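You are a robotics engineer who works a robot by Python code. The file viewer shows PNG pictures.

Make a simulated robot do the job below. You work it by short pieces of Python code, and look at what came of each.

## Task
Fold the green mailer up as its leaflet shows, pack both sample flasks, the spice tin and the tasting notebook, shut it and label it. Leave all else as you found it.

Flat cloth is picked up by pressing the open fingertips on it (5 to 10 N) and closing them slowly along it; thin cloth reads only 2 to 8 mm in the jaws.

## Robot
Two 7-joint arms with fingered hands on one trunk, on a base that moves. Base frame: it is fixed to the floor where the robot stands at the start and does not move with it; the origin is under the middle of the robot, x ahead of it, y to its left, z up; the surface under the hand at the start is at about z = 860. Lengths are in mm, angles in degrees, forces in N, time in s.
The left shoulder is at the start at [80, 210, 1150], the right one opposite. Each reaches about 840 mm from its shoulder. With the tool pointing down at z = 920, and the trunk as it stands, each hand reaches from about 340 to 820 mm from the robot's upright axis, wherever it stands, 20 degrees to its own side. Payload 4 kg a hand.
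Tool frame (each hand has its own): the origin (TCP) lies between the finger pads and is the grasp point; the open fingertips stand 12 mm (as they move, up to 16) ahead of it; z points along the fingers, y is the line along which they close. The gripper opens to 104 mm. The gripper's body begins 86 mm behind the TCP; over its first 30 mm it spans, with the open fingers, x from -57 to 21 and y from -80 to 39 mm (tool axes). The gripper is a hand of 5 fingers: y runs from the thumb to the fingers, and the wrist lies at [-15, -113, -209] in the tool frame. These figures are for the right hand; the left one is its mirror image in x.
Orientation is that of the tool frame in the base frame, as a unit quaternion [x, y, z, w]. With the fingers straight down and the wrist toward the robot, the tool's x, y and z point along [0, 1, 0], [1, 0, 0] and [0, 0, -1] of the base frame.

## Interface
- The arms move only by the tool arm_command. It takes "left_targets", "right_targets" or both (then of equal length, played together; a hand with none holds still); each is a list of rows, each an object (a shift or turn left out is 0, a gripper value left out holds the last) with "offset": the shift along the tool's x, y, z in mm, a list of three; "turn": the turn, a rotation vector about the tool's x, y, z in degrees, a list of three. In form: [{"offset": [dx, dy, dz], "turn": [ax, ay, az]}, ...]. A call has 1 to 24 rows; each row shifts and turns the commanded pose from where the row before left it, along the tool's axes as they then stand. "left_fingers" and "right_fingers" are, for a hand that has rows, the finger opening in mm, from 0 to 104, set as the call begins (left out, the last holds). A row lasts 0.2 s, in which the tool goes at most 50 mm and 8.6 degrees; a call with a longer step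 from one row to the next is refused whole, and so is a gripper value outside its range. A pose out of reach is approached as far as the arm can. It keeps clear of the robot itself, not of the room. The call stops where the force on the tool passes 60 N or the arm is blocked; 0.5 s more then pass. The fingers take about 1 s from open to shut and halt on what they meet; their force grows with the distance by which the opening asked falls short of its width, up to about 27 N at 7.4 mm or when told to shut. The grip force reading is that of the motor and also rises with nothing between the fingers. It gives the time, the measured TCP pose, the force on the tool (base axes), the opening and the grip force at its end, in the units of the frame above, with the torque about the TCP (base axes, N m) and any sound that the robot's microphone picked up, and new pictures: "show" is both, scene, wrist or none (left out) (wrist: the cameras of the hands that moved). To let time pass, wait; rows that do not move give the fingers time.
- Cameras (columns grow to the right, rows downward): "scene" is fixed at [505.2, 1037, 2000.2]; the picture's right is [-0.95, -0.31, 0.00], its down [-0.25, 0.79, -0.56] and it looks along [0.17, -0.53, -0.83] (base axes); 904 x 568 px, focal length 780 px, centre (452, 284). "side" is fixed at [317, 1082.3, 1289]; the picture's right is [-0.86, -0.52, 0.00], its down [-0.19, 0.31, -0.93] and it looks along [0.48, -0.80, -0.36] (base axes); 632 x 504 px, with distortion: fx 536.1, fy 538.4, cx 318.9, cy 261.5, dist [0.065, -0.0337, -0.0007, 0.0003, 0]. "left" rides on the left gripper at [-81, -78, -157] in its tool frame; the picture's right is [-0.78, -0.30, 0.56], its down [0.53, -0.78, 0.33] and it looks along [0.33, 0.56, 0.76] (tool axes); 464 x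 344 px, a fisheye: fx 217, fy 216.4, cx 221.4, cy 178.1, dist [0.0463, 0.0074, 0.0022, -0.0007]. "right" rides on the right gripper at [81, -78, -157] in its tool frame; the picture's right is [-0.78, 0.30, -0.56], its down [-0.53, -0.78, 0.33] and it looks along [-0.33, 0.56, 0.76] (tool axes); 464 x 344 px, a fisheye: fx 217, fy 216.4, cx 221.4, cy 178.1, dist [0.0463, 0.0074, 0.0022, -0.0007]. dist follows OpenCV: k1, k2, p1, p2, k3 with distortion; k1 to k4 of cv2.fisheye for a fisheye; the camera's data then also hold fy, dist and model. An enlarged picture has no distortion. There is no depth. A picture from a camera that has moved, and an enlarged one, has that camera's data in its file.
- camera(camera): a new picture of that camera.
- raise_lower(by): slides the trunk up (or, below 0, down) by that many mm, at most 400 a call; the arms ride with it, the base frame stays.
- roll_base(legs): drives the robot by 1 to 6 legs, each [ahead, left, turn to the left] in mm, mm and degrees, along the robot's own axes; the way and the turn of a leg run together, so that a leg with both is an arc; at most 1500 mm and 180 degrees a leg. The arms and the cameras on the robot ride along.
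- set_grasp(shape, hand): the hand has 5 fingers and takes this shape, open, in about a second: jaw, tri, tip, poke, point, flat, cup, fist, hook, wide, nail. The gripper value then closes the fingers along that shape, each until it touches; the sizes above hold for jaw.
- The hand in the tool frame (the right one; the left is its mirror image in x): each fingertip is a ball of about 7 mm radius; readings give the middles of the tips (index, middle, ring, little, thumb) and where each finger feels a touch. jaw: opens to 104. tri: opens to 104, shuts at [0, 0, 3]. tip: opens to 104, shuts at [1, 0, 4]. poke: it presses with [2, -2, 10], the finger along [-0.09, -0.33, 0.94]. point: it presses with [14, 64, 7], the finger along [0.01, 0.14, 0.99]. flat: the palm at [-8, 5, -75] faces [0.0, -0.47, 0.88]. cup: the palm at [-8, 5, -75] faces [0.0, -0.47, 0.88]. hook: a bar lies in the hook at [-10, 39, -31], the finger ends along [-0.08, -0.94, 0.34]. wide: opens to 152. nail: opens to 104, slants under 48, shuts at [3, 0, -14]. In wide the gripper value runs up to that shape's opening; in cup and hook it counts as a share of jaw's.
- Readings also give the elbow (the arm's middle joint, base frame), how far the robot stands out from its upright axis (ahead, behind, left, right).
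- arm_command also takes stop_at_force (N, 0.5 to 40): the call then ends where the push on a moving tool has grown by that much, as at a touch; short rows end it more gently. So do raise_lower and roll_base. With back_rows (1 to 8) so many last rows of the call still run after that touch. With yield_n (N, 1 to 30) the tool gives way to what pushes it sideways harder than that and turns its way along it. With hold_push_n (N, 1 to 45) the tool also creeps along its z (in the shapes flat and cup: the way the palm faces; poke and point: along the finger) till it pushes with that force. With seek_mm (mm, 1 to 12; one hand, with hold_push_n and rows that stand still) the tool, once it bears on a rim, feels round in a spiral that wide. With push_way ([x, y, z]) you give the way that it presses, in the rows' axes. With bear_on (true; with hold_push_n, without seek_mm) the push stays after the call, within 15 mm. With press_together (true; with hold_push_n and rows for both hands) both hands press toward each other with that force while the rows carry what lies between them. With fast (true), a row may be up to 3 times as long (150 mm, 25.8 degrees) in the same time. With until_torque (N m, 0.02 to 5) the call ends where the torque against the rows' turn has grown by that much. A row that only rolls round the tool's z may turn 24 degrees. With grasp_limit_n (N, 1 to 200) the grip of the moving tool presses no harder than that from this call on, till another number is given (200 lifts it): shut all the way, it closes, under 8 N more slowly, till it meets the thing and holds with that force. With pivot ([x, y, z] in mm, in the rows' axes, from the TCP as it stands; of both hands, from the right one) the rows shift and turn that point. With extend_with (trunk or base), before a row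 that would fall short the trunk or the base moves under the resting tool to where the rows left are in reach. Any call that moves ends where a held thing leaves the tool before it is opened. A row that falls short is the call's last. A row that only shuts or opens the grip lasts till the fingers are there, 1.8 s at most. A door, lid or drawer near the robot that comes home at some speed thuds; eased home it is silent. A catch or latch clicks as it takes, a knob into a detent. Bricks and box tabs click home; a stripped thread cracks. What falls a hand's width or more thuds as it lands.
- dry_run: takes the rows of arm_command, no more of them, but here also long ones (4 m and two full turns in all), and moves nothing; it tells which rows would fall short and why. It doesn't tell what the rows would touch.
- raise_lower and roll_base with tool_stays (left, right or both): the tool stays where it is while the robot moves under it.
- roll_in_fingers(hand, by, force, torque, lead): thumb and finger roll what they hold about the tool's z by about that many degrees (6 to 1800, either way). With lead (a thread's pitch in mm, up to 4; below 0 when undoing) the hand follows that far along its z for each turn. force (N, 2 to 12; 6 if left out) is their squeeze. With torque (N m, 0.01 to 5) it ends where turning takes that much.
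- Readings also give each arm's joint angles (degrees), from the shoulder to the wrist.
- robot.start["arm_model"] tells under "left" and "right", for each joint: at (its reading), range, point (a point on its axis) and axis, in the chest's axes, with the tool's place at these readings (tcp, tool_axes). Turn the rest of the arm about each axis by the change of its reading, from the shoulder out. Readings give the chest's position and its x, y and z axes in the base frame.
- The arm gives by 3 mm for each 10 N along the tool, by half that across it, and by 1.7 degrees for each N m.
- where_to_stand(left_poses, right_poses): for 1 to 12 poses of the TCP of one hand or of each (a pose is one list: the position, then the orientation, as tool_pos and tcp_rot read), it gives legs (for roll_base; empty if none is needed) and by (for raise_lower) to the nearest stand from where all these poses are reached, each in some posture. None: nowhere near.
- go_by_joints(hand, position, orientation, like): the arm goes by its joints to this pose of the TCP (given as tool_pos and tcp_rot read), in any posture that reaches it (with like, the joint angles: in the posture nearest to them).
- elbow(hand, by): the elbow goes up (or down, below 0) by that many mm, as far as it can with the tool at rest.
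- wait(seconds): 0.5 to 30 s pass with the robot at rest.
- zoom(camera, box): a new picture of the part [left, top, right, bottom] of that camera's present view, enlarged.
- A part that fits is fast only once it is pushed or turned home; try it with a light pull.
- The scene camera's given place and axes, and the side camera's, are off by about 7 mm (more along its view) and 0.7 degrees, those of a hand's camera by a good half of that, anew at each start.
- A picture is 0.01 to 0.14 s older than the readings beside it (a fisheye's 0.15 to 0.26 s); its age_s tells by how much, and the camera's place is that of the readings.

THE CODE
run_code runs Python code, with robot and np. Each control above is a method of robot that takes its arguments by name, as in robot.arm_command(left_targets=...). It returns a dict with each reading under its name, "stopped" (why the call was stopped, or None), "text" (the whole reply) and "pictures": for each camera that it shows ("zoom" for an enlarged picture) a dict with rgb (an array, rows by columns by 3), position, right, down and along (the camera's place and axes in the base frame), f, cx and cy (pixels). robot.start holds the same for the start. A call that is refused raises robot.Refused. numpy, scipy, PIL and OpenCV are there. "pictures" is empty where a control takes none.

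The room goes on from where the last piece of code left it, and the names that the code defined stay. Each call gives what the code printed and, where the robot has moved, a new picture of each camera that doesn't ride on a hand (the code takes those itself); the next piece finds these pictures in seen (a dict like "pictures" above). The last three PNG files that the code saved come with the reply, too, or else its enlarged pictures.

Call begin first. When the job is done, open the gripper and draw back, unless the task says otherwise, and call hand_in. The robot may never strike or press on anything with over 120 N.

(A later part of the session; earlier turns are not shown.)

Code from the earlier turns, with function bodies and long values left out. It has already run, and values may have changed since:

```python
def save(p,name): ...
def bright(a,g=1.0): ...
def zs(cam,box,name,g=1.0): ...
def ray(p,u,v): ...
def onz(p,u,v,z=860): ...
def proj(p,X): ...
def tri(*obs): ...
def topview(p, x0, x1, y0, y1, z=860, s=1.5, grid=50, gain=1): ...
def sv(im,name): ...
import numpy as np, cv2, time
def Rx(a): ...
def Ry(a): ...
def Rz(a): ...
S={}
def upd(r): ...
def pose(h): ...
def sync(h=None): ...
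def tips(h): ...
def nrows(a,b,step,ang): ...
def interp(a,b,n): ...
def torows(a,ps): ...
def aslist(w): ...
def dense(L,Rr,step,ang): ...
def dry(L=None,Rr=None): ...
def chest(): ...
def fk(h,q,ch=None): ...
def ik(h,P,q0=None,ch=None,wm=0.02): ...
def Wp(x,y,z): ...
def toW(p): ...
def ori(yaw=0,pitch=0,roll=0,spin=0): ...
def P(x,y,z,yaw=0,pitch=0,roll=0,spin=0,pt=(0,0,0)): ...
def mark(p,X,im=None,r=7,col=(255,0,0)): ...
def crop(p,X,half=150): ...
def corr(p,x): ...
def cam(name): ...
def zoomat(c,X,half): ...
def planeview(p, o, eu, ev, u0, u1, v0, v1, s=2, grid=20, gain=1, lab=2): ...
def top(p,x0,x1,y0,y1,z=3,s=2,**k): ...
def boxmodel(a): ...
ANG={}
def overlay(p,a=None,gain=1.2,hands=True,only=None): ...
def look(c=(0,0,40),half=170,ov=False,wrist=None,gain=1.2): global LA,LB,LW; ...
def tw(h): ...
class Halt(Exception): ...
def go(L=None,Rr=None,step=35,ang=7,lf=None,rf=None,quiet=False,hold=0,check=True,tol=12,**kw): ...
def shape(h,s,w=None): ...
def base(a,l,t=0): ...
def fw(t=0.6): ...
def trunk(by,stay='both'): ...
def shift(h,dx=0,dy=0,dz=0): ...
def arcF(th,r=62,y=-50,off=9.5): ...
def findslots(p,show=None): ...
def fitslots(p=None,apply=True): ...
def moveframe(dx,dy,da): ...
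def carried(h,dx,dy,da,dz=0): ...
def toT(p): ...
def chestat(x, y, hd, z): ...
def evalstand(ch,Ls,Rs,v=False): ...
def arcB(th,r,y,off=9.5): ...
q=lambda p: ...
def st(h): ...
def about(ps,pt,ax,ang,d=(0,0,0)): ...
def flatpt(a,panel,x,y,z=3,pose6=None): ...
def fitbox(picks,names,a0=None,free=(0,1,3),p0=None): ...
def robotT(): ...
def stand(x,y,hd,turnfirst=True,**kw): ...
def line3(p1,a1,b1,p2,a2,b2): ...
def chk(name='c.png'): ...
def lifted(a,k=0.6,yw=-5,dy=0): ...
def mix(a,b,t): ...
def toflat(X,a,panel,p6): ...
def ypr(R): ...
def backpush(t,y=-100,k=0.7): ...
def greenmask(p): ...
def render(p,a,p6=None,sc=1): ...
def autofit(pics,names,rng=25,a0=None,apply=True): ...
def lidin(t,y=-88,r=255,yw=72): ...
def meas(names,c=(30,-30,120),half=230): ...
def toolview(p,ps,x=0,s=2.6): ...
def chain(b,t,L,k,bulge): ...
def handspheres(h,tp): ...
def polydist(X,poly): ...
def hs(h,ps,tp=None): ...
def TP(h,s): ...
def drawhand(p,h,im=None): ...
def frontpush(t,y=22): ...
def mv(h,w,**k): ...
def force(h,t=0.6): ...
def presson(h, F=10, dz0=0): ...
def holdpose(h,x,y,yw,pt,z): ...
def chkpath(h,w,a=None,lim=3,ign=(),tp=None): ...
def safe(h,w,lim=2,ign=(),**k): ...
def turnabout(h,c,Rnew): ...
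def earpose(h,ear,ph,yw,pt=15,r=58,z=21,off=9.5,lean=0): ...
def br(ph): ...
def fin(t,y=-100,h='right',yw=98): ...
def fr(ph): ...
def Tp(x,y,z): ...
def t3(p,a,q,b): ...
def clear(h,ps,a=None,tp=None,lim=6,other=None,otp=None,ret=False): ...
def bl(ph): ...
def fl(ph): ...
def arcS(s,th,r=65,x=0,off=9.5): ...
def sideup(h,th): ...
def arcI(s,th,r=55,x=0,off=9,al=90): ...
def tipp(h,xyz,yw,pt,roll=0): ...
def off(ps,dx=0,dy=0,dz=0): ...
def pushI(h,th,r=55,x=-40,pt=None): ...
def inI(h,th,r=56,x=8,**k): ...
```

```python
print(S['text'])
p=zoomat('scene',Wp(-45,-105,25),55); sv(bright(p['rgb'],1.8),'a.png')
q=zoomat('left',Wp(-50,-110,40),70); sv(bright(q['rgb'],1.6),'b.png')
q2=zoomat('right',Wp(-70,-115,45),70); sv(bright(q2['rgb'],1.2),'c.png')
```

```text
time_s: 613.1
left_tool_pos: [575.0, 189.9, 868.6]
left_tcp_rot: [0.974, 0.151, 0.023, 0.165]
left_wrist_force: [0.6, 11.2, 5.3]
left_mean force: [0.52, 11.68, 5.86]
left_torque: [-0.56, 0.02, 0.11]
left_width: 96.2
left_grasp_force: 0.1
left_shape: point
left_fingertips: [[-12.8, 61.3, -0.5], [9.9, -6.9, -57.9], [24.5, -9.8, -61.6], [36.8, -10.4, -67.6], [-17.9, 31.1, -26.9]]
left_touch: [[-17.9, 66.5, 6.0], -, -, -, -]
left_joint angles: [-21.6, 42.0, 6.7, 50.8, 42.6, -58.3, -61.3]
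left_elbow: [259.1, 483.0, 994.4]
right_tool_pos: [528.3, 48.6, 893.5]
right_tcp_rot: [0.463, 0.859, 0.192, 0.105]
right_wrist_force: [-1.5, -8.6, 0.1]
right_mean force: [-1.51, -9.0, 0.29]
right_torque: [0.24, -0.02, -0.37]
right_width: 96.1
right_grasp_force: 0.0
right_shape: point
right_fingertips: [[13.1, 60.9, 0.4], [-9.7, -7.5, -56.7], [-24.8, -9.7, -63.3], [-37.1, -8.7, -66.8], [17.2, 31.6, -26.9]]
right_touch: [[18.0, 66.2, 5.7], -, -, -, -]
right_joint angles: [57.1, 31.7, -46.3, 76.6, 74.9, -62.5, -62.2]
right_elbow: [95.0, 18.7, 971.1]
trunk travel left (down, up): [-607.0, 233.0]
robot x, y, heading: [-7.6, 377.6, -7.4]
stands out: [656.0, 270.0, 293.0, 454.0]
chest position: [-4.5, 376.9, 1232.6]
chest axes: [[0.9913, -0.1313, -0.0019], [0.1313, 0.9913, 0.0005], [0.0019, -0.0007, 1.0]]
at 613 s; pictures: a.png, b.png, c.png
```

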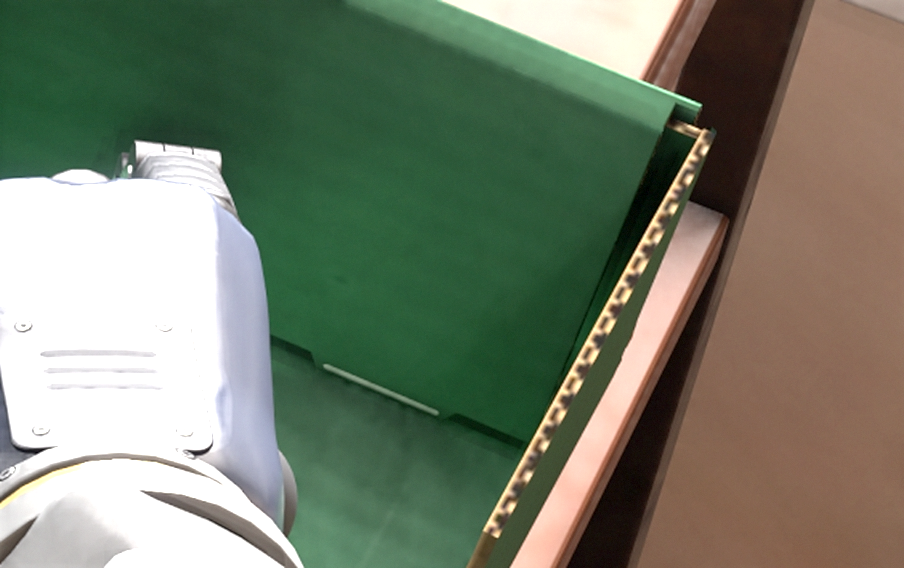

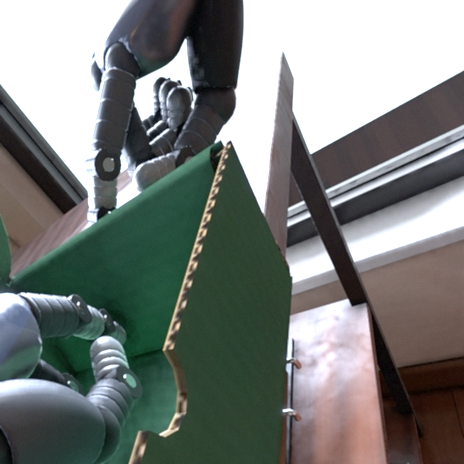

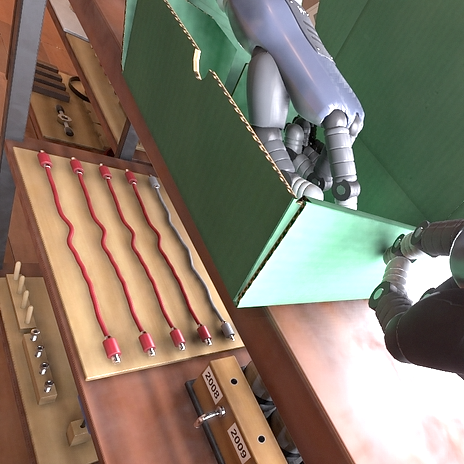

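```python
def snd(r): 
    l=[l for l in r['text'].split('\n') if 'sound' in l.lower() or 'click' in l.lower() or 'thud' in l.lower() or 'crack' in l.lower()]
    if l: print('SOUND',l)
go(tipp('left',(10,-83,27),-62,18),tipp('right',(8,-129.5,58),45,25),step=3,quiet=True,check=False,tol=20); fw(0.5); print(tw('left')[0],tw('right')[0])
go(tipp('left',(8,-81,17),-62,20),tipp('right',(8,-129.5,46),45,25),step=3,quiet=True,check=False,tol=20); fw(0.5); print(tw('left')[0],tw('right')[0])
for i in range(4):
    r=go(shift('left',dy=-4.5),shift('right',dy=1.8),step=3,quiet=True,check=False,tol=25); snd(r); r=fw(0.5); snd(r); print(tw('left')[0],tw('right')[0])
    if abs(force('left',0.5)[1])>17: break
p=zoomat('scene',Wp(-25,-105,25),75); sv(bright(p['rgb'],1.8),'a.png')
```

```text
left F [-0.3  1.7 -0.2] T [-0.06, -0.02, 0.02] [('left_touch', [[-20.5, 73.8, 1.9], None, None, None, None])]
right F [ 0.9 -1.5 -0.2] T [0.03, 0.01, -0.07] [('right_touch', [[20.2, 71.1, 4.4], None, None, None, None])]
[ 11.8 -83.9  30.5] [   6.  -127.    63.2]
left F [-0.5  0.4  0.6] T [-0.06, 0.02, 0.03] [('left_touch', [[-19.1, 68.6, 4.6], None, None, None, None])]
right F [-0.  -0.5 -0.1] T [0.03, -0.01, -0.02] [('right_touch', [[18.3, 68.0, 5.5], None, None, None, None])]
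[  7.  -79.1  18.8] [   3.9 -127.9   48.7]
left F [-0.9  2.7  2.1] T [-0.16, -0.03, -0.02] [('left_touch', [[-17.1, 66.5, 6.4], None, None, None, None])]
right F [-0.1 -3.7 -1. ] T [0.11, -0.05, -0.11] [('right_touch', [[18.7, 67.2, 6.6], None, None, None, None])]
[  8.7 -83.3  18.8] [   5.6 -128.3   48.4]
left F [-0.4  7.3 -0.2] T [-0.19, -0.04, 0.03] [('left_touch', [[-18.3, 66.7, 6.3], None, None, None, None])]
right F [ 1.1 -6.4  1. ] T [0.19, -0.0, -0.3] [('right_touch', [[16.3, 66.7, 5.4], None, None, None, None])]
[  8.3 -84.   17. ] [   7.6 -129.2   47.3]
left F [-0.6 10.5 -0.3] T [-0.23, 0.01, 0.1] [('left_touch', [[-18.1, 67.9, 4.9], None, None, None, None])]
right F [ 0.8 -9.9  1.1] T [0.29, -0.02, -0.35] [('right_touch', [[18.5, 67.0, 6.3], None, None, None, None])]
[ 10.2 -88.9  18.7] [   7.9 -132.8   48.1]
left F [ 0.2 11.1 -0.1] T [-0.25, 0.0, 0.14] [('left_touch', [[-18.7, 68.1, 5.4], None, None, None, None])]
right F [  1.2 -12.5   0.8] T [0.35, -0.02, -0.42] [('right_touch', [[18.1, 68.3, 5.1], None, None, None, None])]
[ 10.4 -94.1  19.1] [   8.4 -130.3   48.7]
at 626 s; pictures: scene, side, a.png
```

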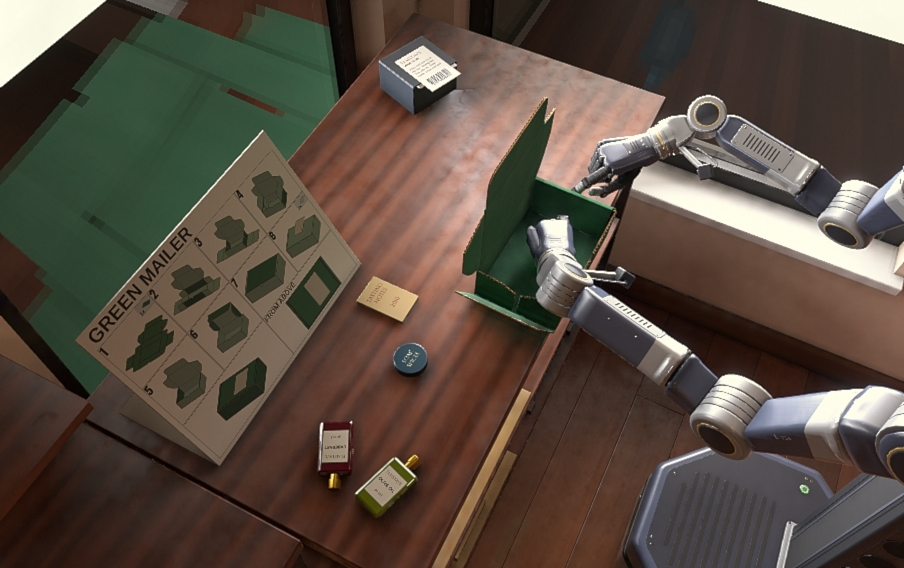

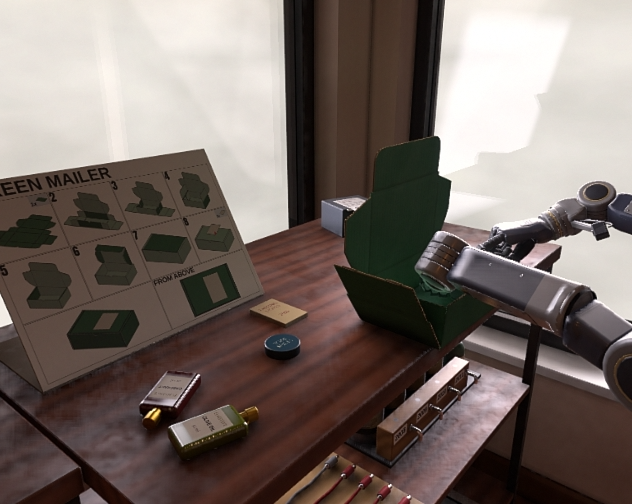

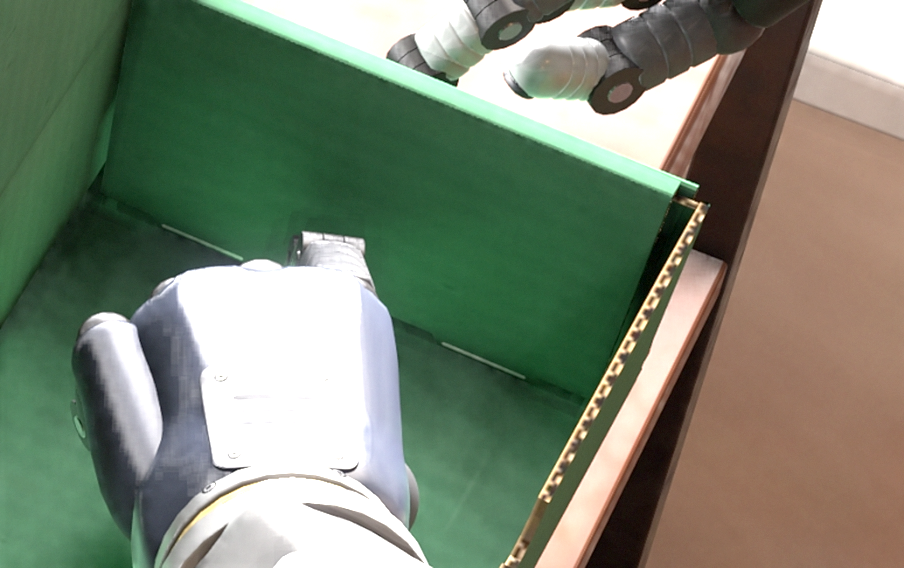

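```python
for i in range(5):
    r=go(shift('left',dy=-3.5),shift('right',dy=0.5),step=3,quiet=True,check=False,tol=25); snd(r); r2=fw(0.5); snd(r2); print(tw('left')[0],tw('right')[0],'gap',tw('left')[0][1]-tw('right')[0][1])
    if 'click' in r['text']+r2['text'] or abs(np.array(S['left_wrist_force'])[1])>20: break
p=zoomat('scene',Wp(-25,-105,25),75); sv(bright(p['rgb'],1.8),'a.png')
```

```text
left F [-1.2 12.1  0.3] T [-0.26, -0.04, 0.13] [('left_touch', [[-19.0, 67.9, 5.2], None, None, None, None])]
right F [  1.5 -13.1   1.1] T [0.36, 0.02, -0.44] [('right_touch', [[18.5, 69.0, 4.5], None, None, None, None])]
[ 11.9 -96.1  18.6] [   9.  -128.2   48.7] gap 32.11882833834697
SOUND ['heard: click, click']
left F [ 0.3 11.4 -1. ] T [-0.18, -0.01, 0.18] [('left_touch', [[-18.6, 69.2, 5.2], None, None, None, None])]
right F [  0.1 -11.1   1.4] T [0.35, -0.02, -0.38] [('right_touch', [[19.5, 68.4, 5.4], None, None, None, None])]
[  10.  -101.9   17.2] [   8.2 -126.8   48.9] gap 24.88071906432029
at 629 s; pictures: scene, side, a.png
```

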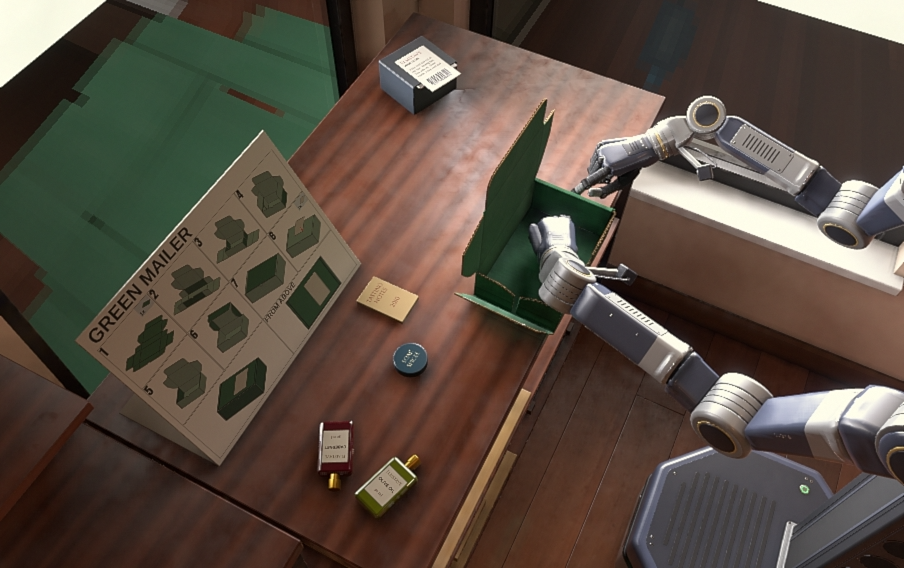

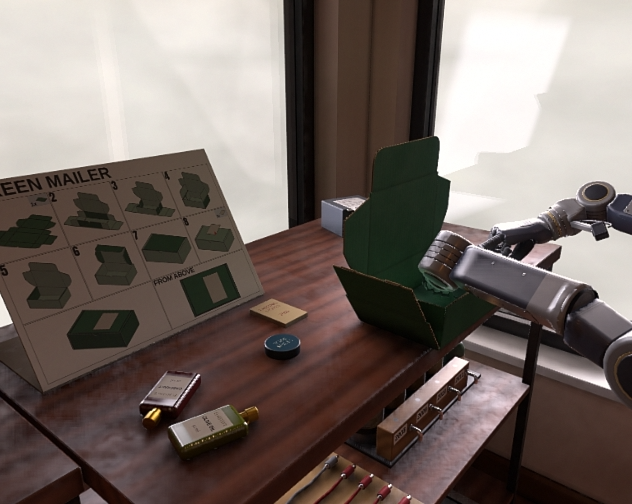

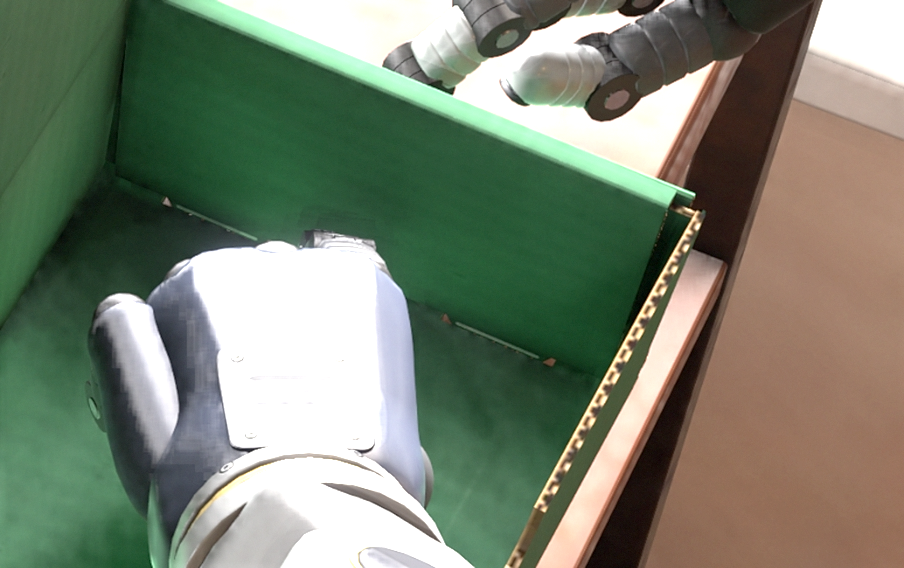

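```python
r=go(shift('left',dy=14,dz=1),shift('right',dy=-9),step=3,quiet=True,check=False,tol=25); snd(r); snd(fw(0.5))
sync(); ANG['Ir']=180
r=go([tipp('left',(5,-65,35),-62,20),tipp('left',(0,-40,115),-55,15),tipp('left',(-130,60,150),-40,20),holdpose('left',-170,190,-25,25,160)],[shift('right',dy=-15),shift('right',dy=-30,dz=40),shift('right',dx=-60,dy=-40,dz=80),shift('right',dx=-110,dy=-40,dz=100)]); snd(r)
look((0,0,50),190,ov=True)
```

```text
left F [-0.7 -0.8 -0.5] T [-0.03, -0.03, 0.02] []
right F [ 0.3 -0.3 -0.8] T [-0.01, 0.01, -0.02] []
left W [-214.8  226.8  133.7] err [ 0.4  1.  -1. ] ae 0.4 F [-0.6 -0.1  0.2] w 96.1 q [ -3  -6  21 134  42 -78 -34] elb [-647.  338.   76.]
right W [-133.5 -217.1  121. ] err [-0.4  1.   0.2] ae 0.2 F [-0.1 -0.6  0.2] w 96.0 q [ 77  27 -45 102  75 -85 -52] elb [-583. -203.   97.]
at 634 s; pictures: scene, side, a.png, b.png
```

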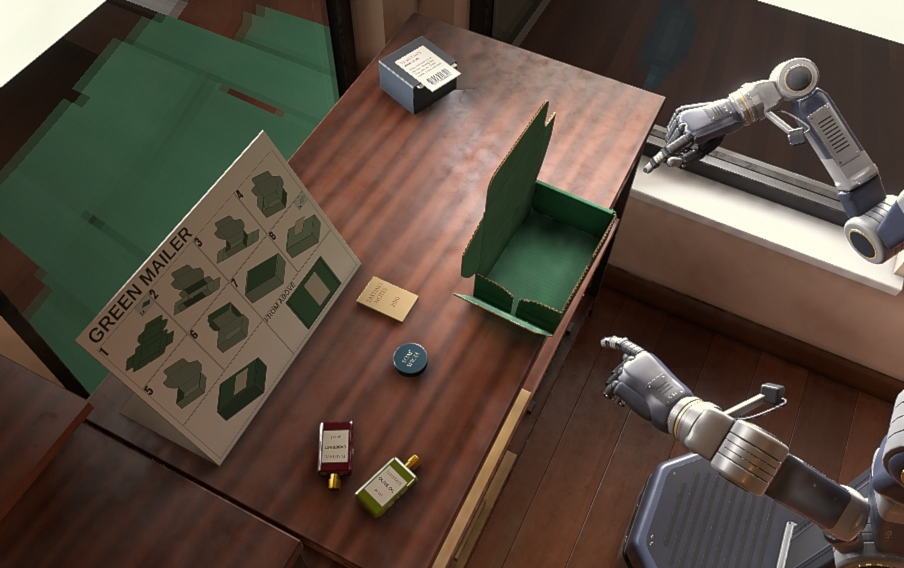

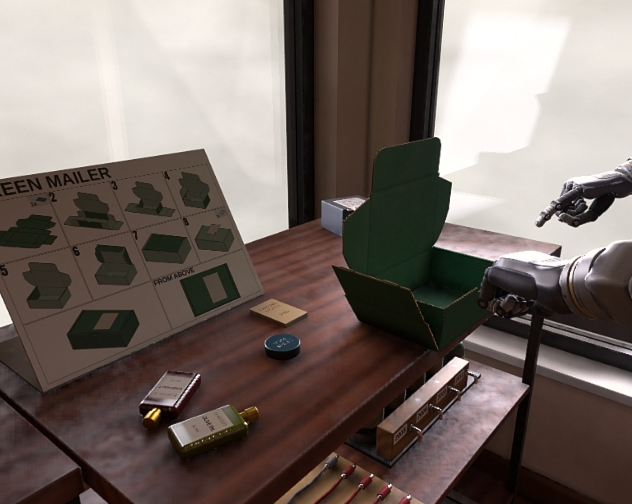

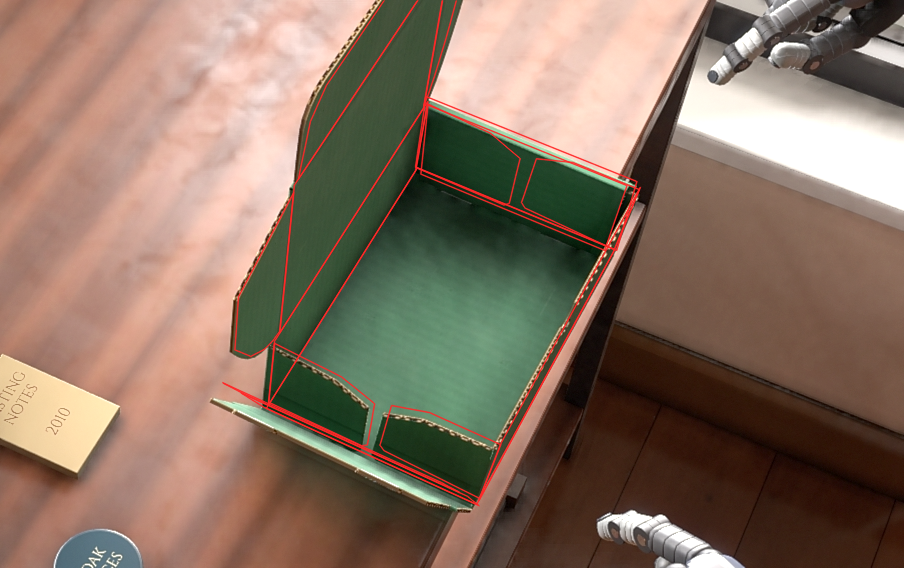

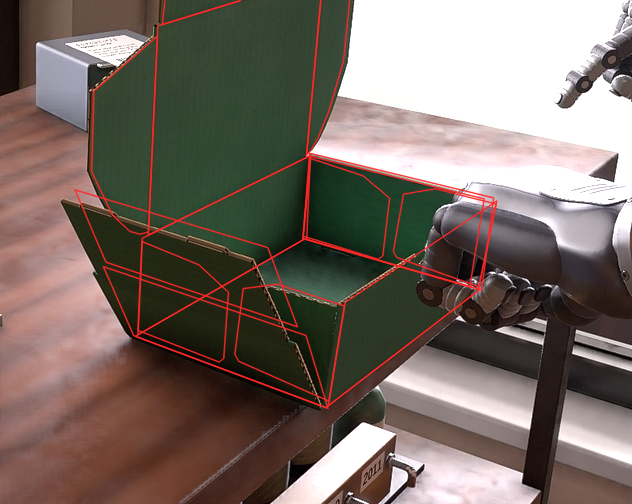

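```python
pk=[(LB,321,408,'Ol',-78,118,0),(LB,132,337,'Ol',78,118,0),(LB,294,344,'Ol',-78,194,0),(LB,252,260,'Il',-71,273.5,0),(LB,62,202,'Il',71,273.5,0),(LA,211,402,'Il',71,273.5,0),(LA,470,512,'Ol',-78,194,0),(LA,636,185,'Or',-78,-194,0)]
a,p6=fitbox(pk,['Ol','Il'])
ANG.update(Ol=a['Ol'],Il=a['Il']); moveframe(p6[0],p6[1],p6[3])
look((0,0,50),170,ov=True)
```

```text
{'Ol': 57.8, 'Il': -1.1} pose [-0.8  3.3  0.  -0.3  0.   0. ] res [ 1.7  2.7 -1.6  0.9  2.2  0.3  1.4  1.4  0.1  0.1  0.7 -0.2 -6.  -1.8  0.8 -0.5]
box in table frame [-67.6  55.8   0. ] -3.7
at 634 s; pictures: a.png, b.png
```

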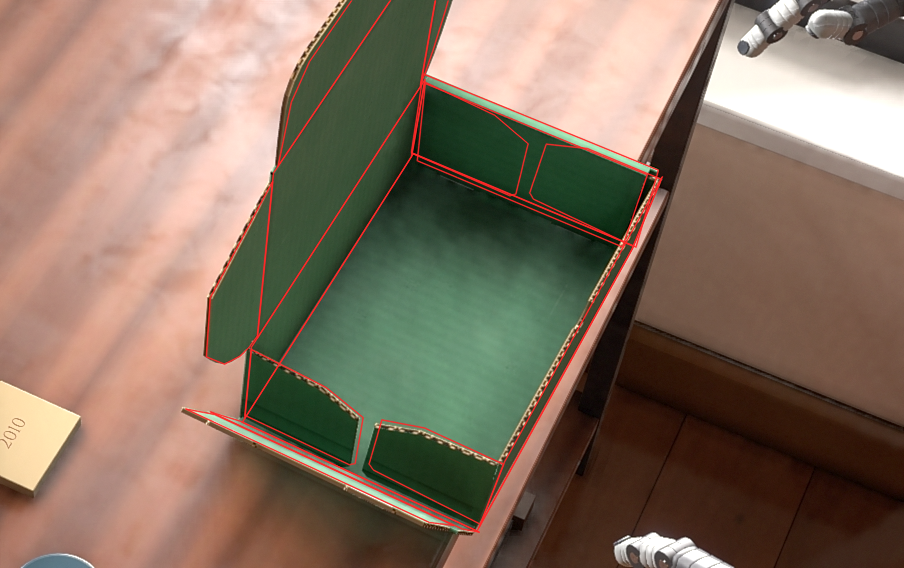

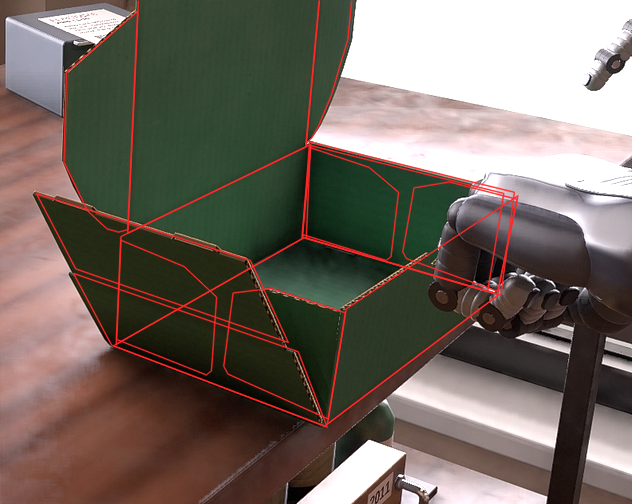

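```python
for a_,b_ in (((205,356),(63,161)),((209,298),(66,72)),((184,410),(35,193))):
    X,e=tri((LA,*a_),(LB,*b_)); print(toW(X),e)
wr=holdpose('right',0,15,55,5,10)
Lseq=[tipp('left',(-45,215,70),-28,40),off(sideup('left',50),4),off(sideup('left',75),4),off(sideup('left',91),4),tipp('left',(-42,129.5,100),-38,30)]+[pushI('left',t) for t in(0,45,90)]+[tipp('left',(6,140,60),-45,25),tipp('left',(8,128,46),-45,25)]
Rseq=[holdpose('right',-110,-90,45,10,150),holdpose('right',0,15,55,5,110),wr,tipp('right',(10,10,112),62,18),inI('right',92),inI('right',150),tipp('right',(8,102,17),62,20)]
print(dry(Lseq,None)); print(dry(None,Rseq))
print(evalstand(chest(),Lseq,Rseq,True))
```

```text
[ 74.5 174.  143.2] [0.1, 0.1]
[ 73.  174.5 197.2] [0.3, 0.3]
[ 70.9 203.3 132.8] [0.2, 0.2]
every row is in reach
left fingertips at the last pose, as now bent (base frame): [[618.0, 347.0, 906.0], [589.0, 434.0, 929.0], [599.0, 446.0, 931.0], [608.0, 454.0, 936.0], [592.0, 379.0, 917.0]]
every row is in reach
right fingertips at the last pose, as now bent (base frame): [[611.0, 323.0, 877.0], [576.0, 243.0, 907.0], [585.0, 229.0, 912.0], [594.0, 221.0, 916.0], [584.0, 295.0, 892.0]]
left e 0.0 mg 56 [ 31.   4. -13.  91.  71. -53. -73.] elbow T [-594.5  345.7   72.5] elbow chest [  77.8  213.6 -300. ]
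left e 0.0 mg 59 [ 27.  -4. -17.  88.  85. -37. -90.] elbow T [-631.6  328.5   75. ] elbow chest [  40.7  196.4 -297.5]
left e 0.0 mg 54 [ 27.   4. -19.  93.  62. -49. -65.] elbow T [-593.9  348.2   72.6] elbow chest [  78.4  216.1 -299.9]
left e 0.0 mg 54 [ 31.  11. -28.  93.  56. -56. -55.] elbow T [-566.1  368.6   75.2] elbow chest [ 106.1  236.5 -297.3]
left e 0.0 mg 50 [ 34.  15. -32.  97.  54. -58. -48.] elbow T [-551.   382.1   78.6] elbow chest [ 121.1  250.1 -293.9]
left e 0.0 mg 47 [ 36.  20. -37. 100.  53. -61. -39.] elbow T [-532.3  400.9   85.3] elbow chest [ 139.8  269.  -287.1]
left e 0.0 mg 46 [ 35.  26. -48. 101.  43. -60. -22.] elbow T [-505.2  420.7   97.6] elbow chest [ 166.8  288.9 -274.8]
left e 0.0 mg 47 [ 29.  37. -54.  95.  38. -68.  -7.] elbow T [-452.8  435.9  125.9] elbow chest [ 219.2  304.2 -246.5]
left e 0.0 mg 59 [ 35.  31. -41.  76.  67. -56. -55.] elbow T [-485.3  433.6  109. ] elbow chest [ 186.7  301.8 -263.4]
left e 0.0 mg 62 [ 35.  31. -44.  74.  68. -53. -55.] elbow T [-485.5  432.2  108.5] elbow chest [ 186.6  300.3 -263.9]
right e 0.0 mg 7 [  14.   25.    9.  113.   40. -108.  -41.] elbow T [-489.5 -101.9   91.7] elbow chest [ 183.9 -233.7 -280.4]
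right e 0.0 mg 27 [ 12.  42. -15.  79.  40. -88. -39.] elbow T [-413.6 -123.6  136.8] elbow chest [ 259.8 -255.2 -235.2]
right e 0.0 mg 40 [ 13.  34. -18.  72.  41. -75. -48.] elbow T [-450.4 -120.3  112. ] elbow chest [ 223.  -252.  -260.1]
right e 0.0 mg 36 [ 20.  41. -18.  72.  58. -79. -55.] elbow T [-427.6 -146.5  131.8] elbow chest [ 245.8 -278.1 -240.2]
right e 0.0 mg 45 [ 19.  39. -27.  72.  59. -70. -51.] elbow T [-431.2 -145.2  129. ] elbow chest [ 242.2 -276.9 -243. ]
right e 0.0 mg 53 [ 18.  37. -32.  66.  62. -62. -56.] elbow T [-440.8 -141.4  121.8] elbow chest [ 232.7 -273.  -250.2]
right e 0.0 mg 60 [ 17.  37. -37.  62.  66. -55. -58.] elbow T [-440.7 -140.4  121.6] elbow chest [ 232.8 -272.1 -250.4]
(np.float64(0.014611207960109179), np.float64(6.811195878350119))
at 634 s; pictures: scene, side
```

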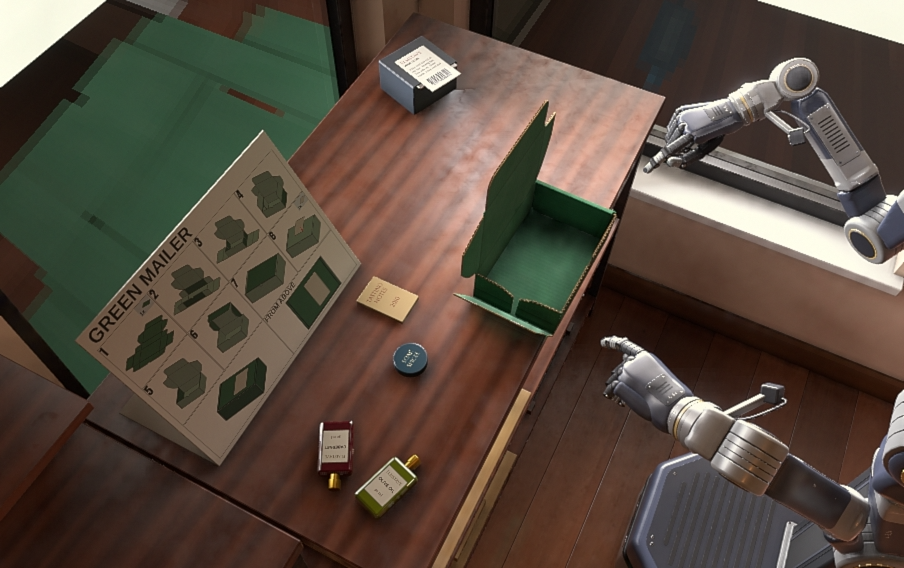

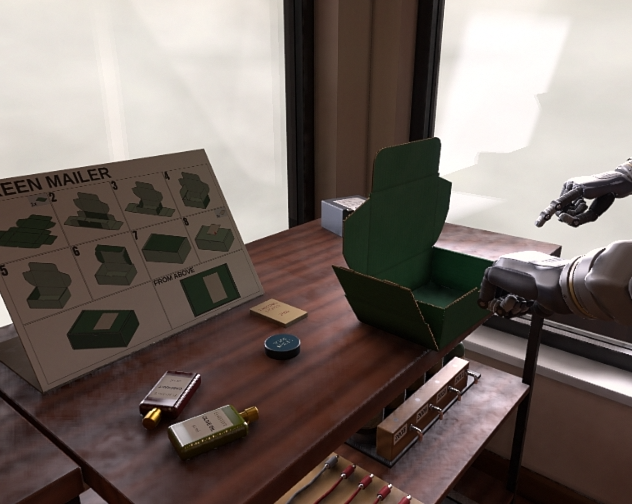

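```python
safe('right',[holdpose('right',-110,-90,40,20,160),holdpose('right',0,15,55,5,110),holdpose('right',0,15,55,5,22)],lim=4,quiet=True)
presson('right',12,12)
safe('left',[tipp('left',(-130,225,90),-28,40),tipp('left',(-48,195,50),-28,42)],lim=3,quiet=True)
for seq in ([50,62],[72,80],[86,91]):
    r=mv('left',[off(sideup('left',t),4) for t in seq],step=7,stop_at_force=6,quiet=True); fw(0.5); print(tw('left')[0])
    if r['stopped']: break
ANG['Ol']=90
look((0,90,70),150,ov=True)
```

```text
right press 11.8 tip [-0.9 15.5  7.1] [[13.7, 62.8, 5.0], None, None, None, None]
left F [-0.6  0.4 -0.1] T [-0.01, -0.01, 0.02] [('left_touch', [[-19.5, 69.4, -3.2], None, None, None, None])]
right F [-2.  -1.3 11.7] T [0.68, -0.3, 0.07] [('right_touch', [[15.3, 63.6, 5.1], None, None, None, None])]
[-48.9 155.9  51.8]
left F [ 0.4  0.8 -0.4] T [-0.02, 0.02, 0.05] [('left_touch', [[-17.8, 69.1, 5.1], None, None, None, None])]
right F [-0.6 -0.8 11.4] T [0.67, -0.26, -0.02] [('right_touch', [[14.9, 64.2, 5.5], None, None, None, None])]
[-45.8 138.7  62. ]
left F [ 0.5  3.4 -0.1] T [-0.13, -0.06, 0.13] [('left_touch', [[-18.1, 67.9, 5.7], None, None, None, None])]
right F [-0.4 -1.4 12. ] T [0.65, -0.32, 0.04] [('right_touch', [[15.2, 64.1, 4.9], None, None, None, None])]
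[-46.  129.4  64.8]
at 652 s; pictures: scene, side, a.png, b.png
```

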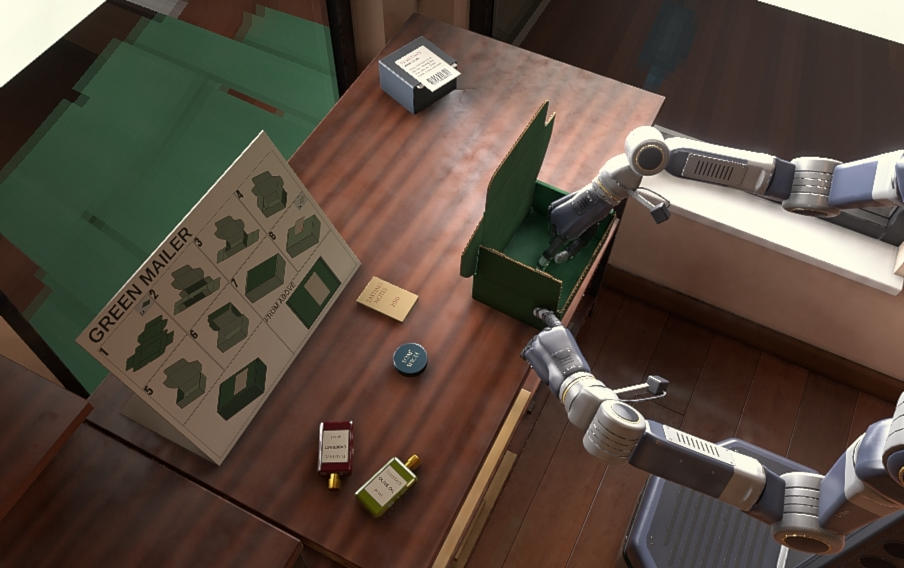

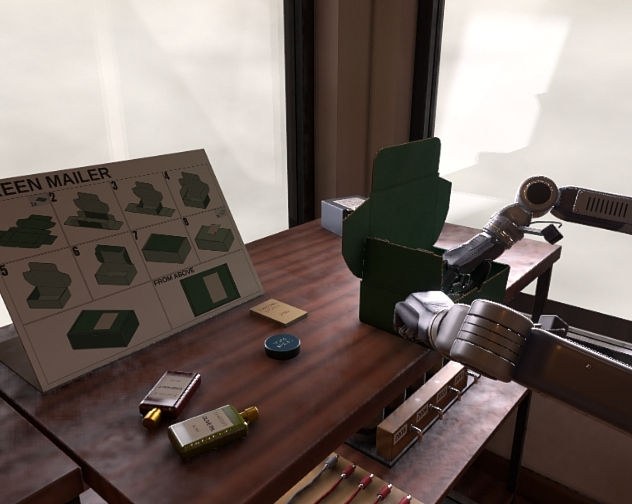

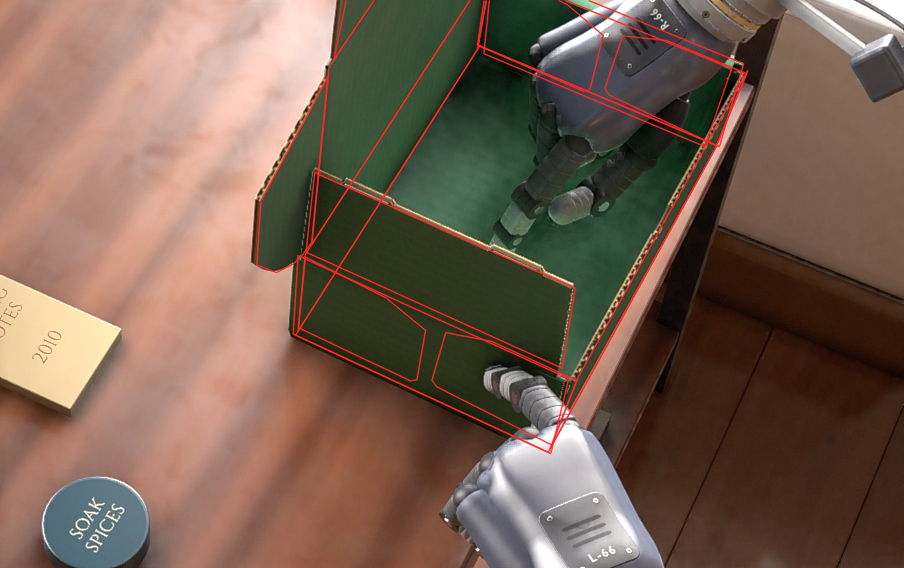

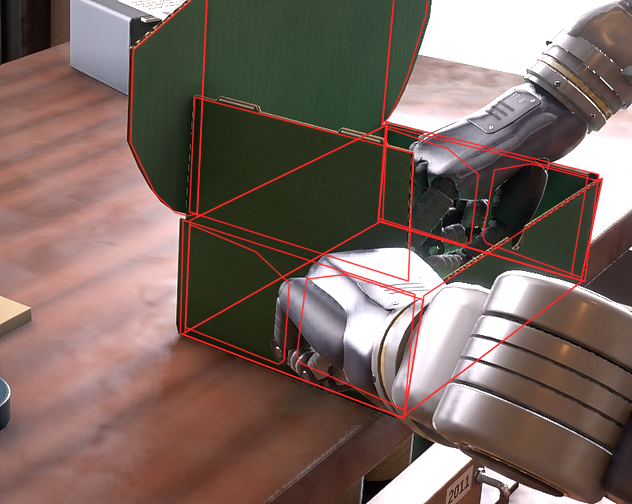

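```python
r=mv('left',[tipp('left',(-45,129.5,72),-38,30),tipp('left',(-42,130,100),-38,30),off(pushI('left',0),dy=2)],step=10,stop_at_force=6,quiet=True); fw(0.5); print(tw('left')[0])
if not r['stopped']:
  for seq in ([10,20],[32,45],[57,70],[80,90]):
    r=mv('left',[pushI('left',t,x=-38) for t in seq],step=7,stop_at_force=5,quiet=True); fw(0.5); print(tw('left')[0])
    if r['stopped']: break
ANG.update(Ol=90,Il=87)
look((0,90,70),130,ov=True)
```

```text
left F [-0.8  0.8  0. ] T [-0.02, -0.01, 0.01] [('left_touch', [[-19.3, 69.4, 5.8], None, None, None, None])]
right F [-2.   0.  10.8] T [0.65, -0.28, 0.03] [('right_touch', [[15.1, 63.8, 5.2], None, None, None, None])]
[-39.  126.9 139.2]
left F [0.3 1.2 0.3] T [-0.06, 0.02, 0.07] [('left_touch', [[-18.5, 67.7, 6.5], None, None, None, None])]
right F [-0.4 -0.4 11.1] T [0.66, -0.24, 0.01] [('right_touch', [[14.6, 63.6, 5.5], None, None, None, None])]
[-38.2 109.2 139.6]
left F [-0.5  1.4  0.4] T [-0.08, -0.01, 0.06] [('left_touch', [[-18.5, 68.7, 5.2], None, None, None, None])]
right F [-0.2 -0.6 11.1] T [0.72, -0.27, 0.06] [('right_touch', [[16.0, 64.2, 4.1], None, None, None, None])]
[-36.4  80.6 132.7]
left F [0.2 0.6 0.6] T [-0.12, -0.04, 0.03] [('left_touch', [[-17.7, 67.0, 4.3], None, None, None, None])]
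right F [-0.9  0.5 10.8] T [0.66, -0.31, 0.02] [('right_touch', [[14.9, 63.9, 4.8], None, None, None, None])]
[-36.9  64.8 113.3]
left F [0.3 0.5 2.2] T [-0.08, -0.07, 0.05] [('left_touch', [[-13.7, 61.3, 5.4], None, None, None, None])]
right F [-0.6 -0.2 10.4] T [0.65, -0.29, 0.04] [('right_touch', [[15.4, 64.0, 5.1], None, None, None, None])]
[-37.5  57.5  90.5]
at 663 s; pictures: scene, side, a.png, b.png
```

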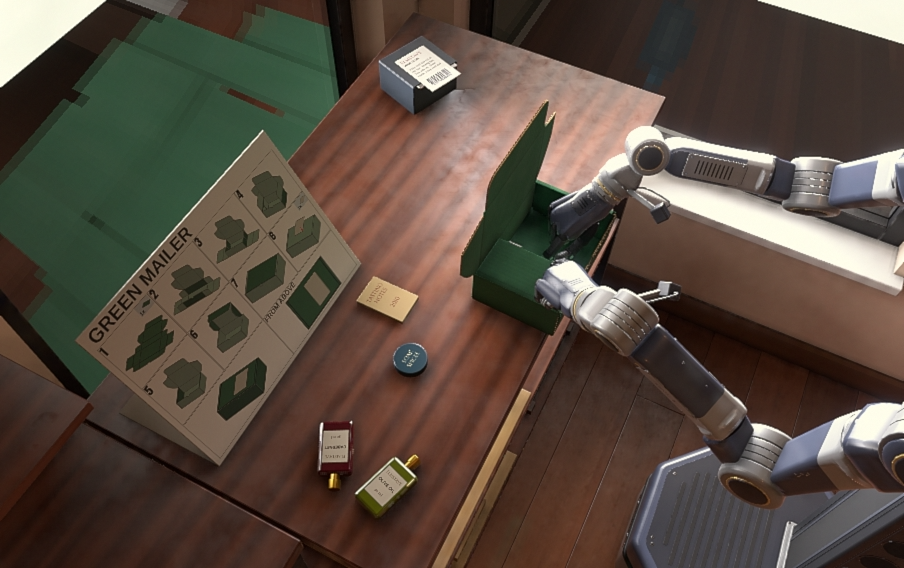

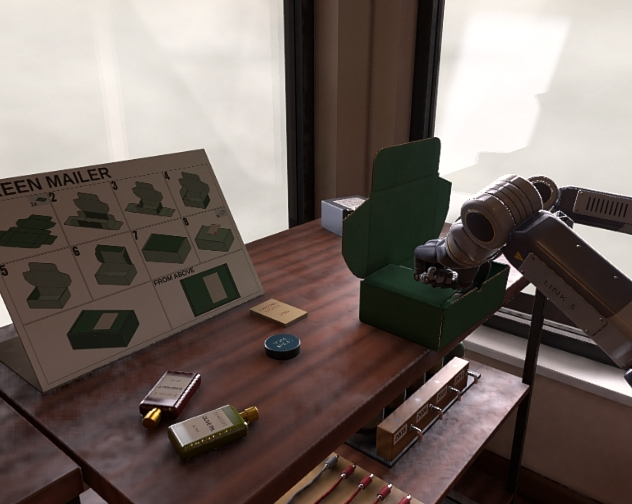

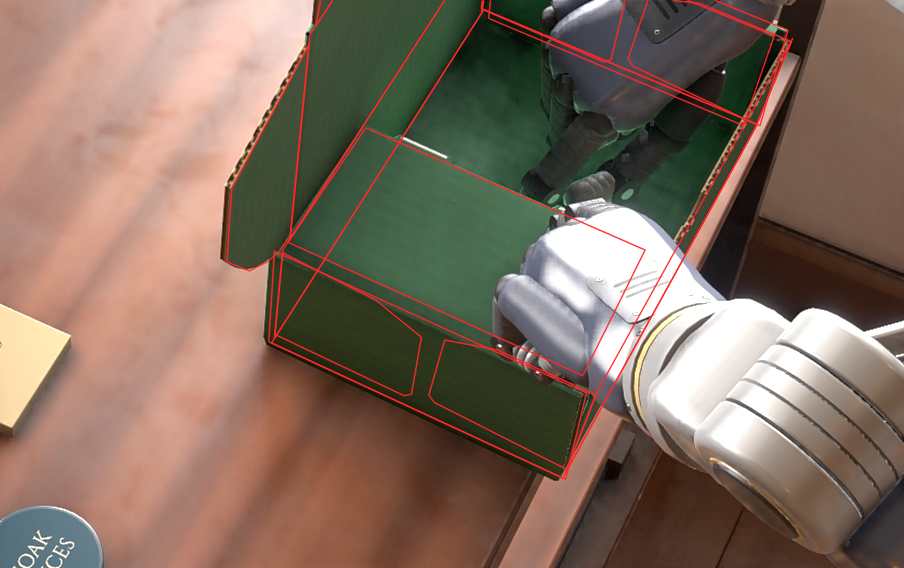

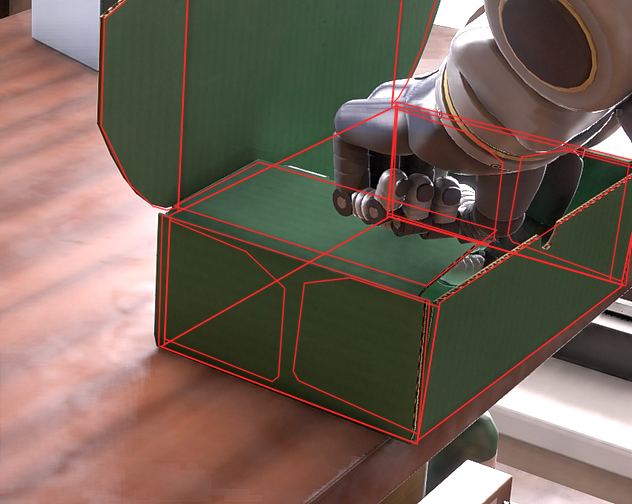

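```python
ANG['Il']=89
mv('right',shift('right',dz=12),step=4,quiet=True,check=False,tol=20)
safe('right',[tipp('right',(5,8,60),58,10),tipp('right',(10,10,112),62,18),tipp('right',(12,57,110),62,18)],lim=3,quiet=True)
r=mv('right',inI('right',95,x=12),step=5,stop_at_force=5,quiet=True); fw(); print(tw('left')[0],tw('right')[0])
assert 'right_touch' in r or 'right_touch' in S
ANG['Il']=93
safe('left',[shift('left',dz=15),tipp('left',(-20,140,112),-42,18),tipp('left',(6,142,54),-45,25)],lim=2,quiet=True)
r=mv('left',tipp('left',(6,129.5,50),-45,25),step=4,stop_at_force=3,quiet=True); fw(); print(tw('left')[0],tw('right')[0])
for seq in ([104,114],[124,134],[144,153]):
    r=mv('right',[inI('right',t,r=float(np.interp(t,[95,140],[56,62])),x=10) for t in seq],step=6,stop_at_force=6,quiet=True); fw(0.5); print(tw('left')[0],tw('right')[0])
    if r['stopped']: break
ANG['Il']=153
look((0,90,50),130,ov=True,wrist='right')
```

```text
left F [ 0.3  0.6 -0.5] T [-0.0, -0.03, 0.0] []
right F [-0.4  0.5  0.6] T [0.09, -0.03, 0.03] [('right_touch', [[13.8, 61.0, 5.1], None, None, None, None])]
[-36.   56.6  89.4] [ 8.6 56.7 87.7]
left F [ 0.3 -0.   0.1] T [-0.01, 0.03, -0.02] []
right F [0.5 0.7 0.9] T [0.09, -0.02, -0.02] [('right_touch', [[14.0, 61.5, 5.9], None, None, None, None])]
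[  5.3 129.9  49.3] [ 8.5 57.  87.1]
left F [ 0.6  0.  -0.1] T [-0.03, -0.06, 0.01] []
right F [-0.1  0.5  2.1] T [0.11, -0.04, 0.01] [('right_touch', [[17.1, 63.2, 5.9], None, None, None, None])]
[  5.4 130.   49.3] [ 9.8 56.3 69.1]
left F [ 0.7 -0.3  0. ] T [0.02, 0.0, -0.03] []
right F [-0.6 -2.2  1.5] T [0.14, -0.02, -0.04] [('right_touch', [[17.8, 69.1, 4.8], None, None, None, None])]
[  5.3 129.7  49.4] [ 8.  61.3 45.7]
left F [ 0.1  0.5 -0.4] T [-0.05, -0.02, 0.03] [('left_touch', [[-18.1, 68.6, 5.4], None, None, None, None])]
right F [ 0.  -1.6  1.5] T [0.06, -0.02, -0.03] [('right_touch', [[18.1, 65.1, 5.7], None, None, None, None])]
[  5.3 130.1  49.4] [ 6.8 72.  28.1]
at 678 s; pictures: scene, side, a.png, b.png, c.png
```

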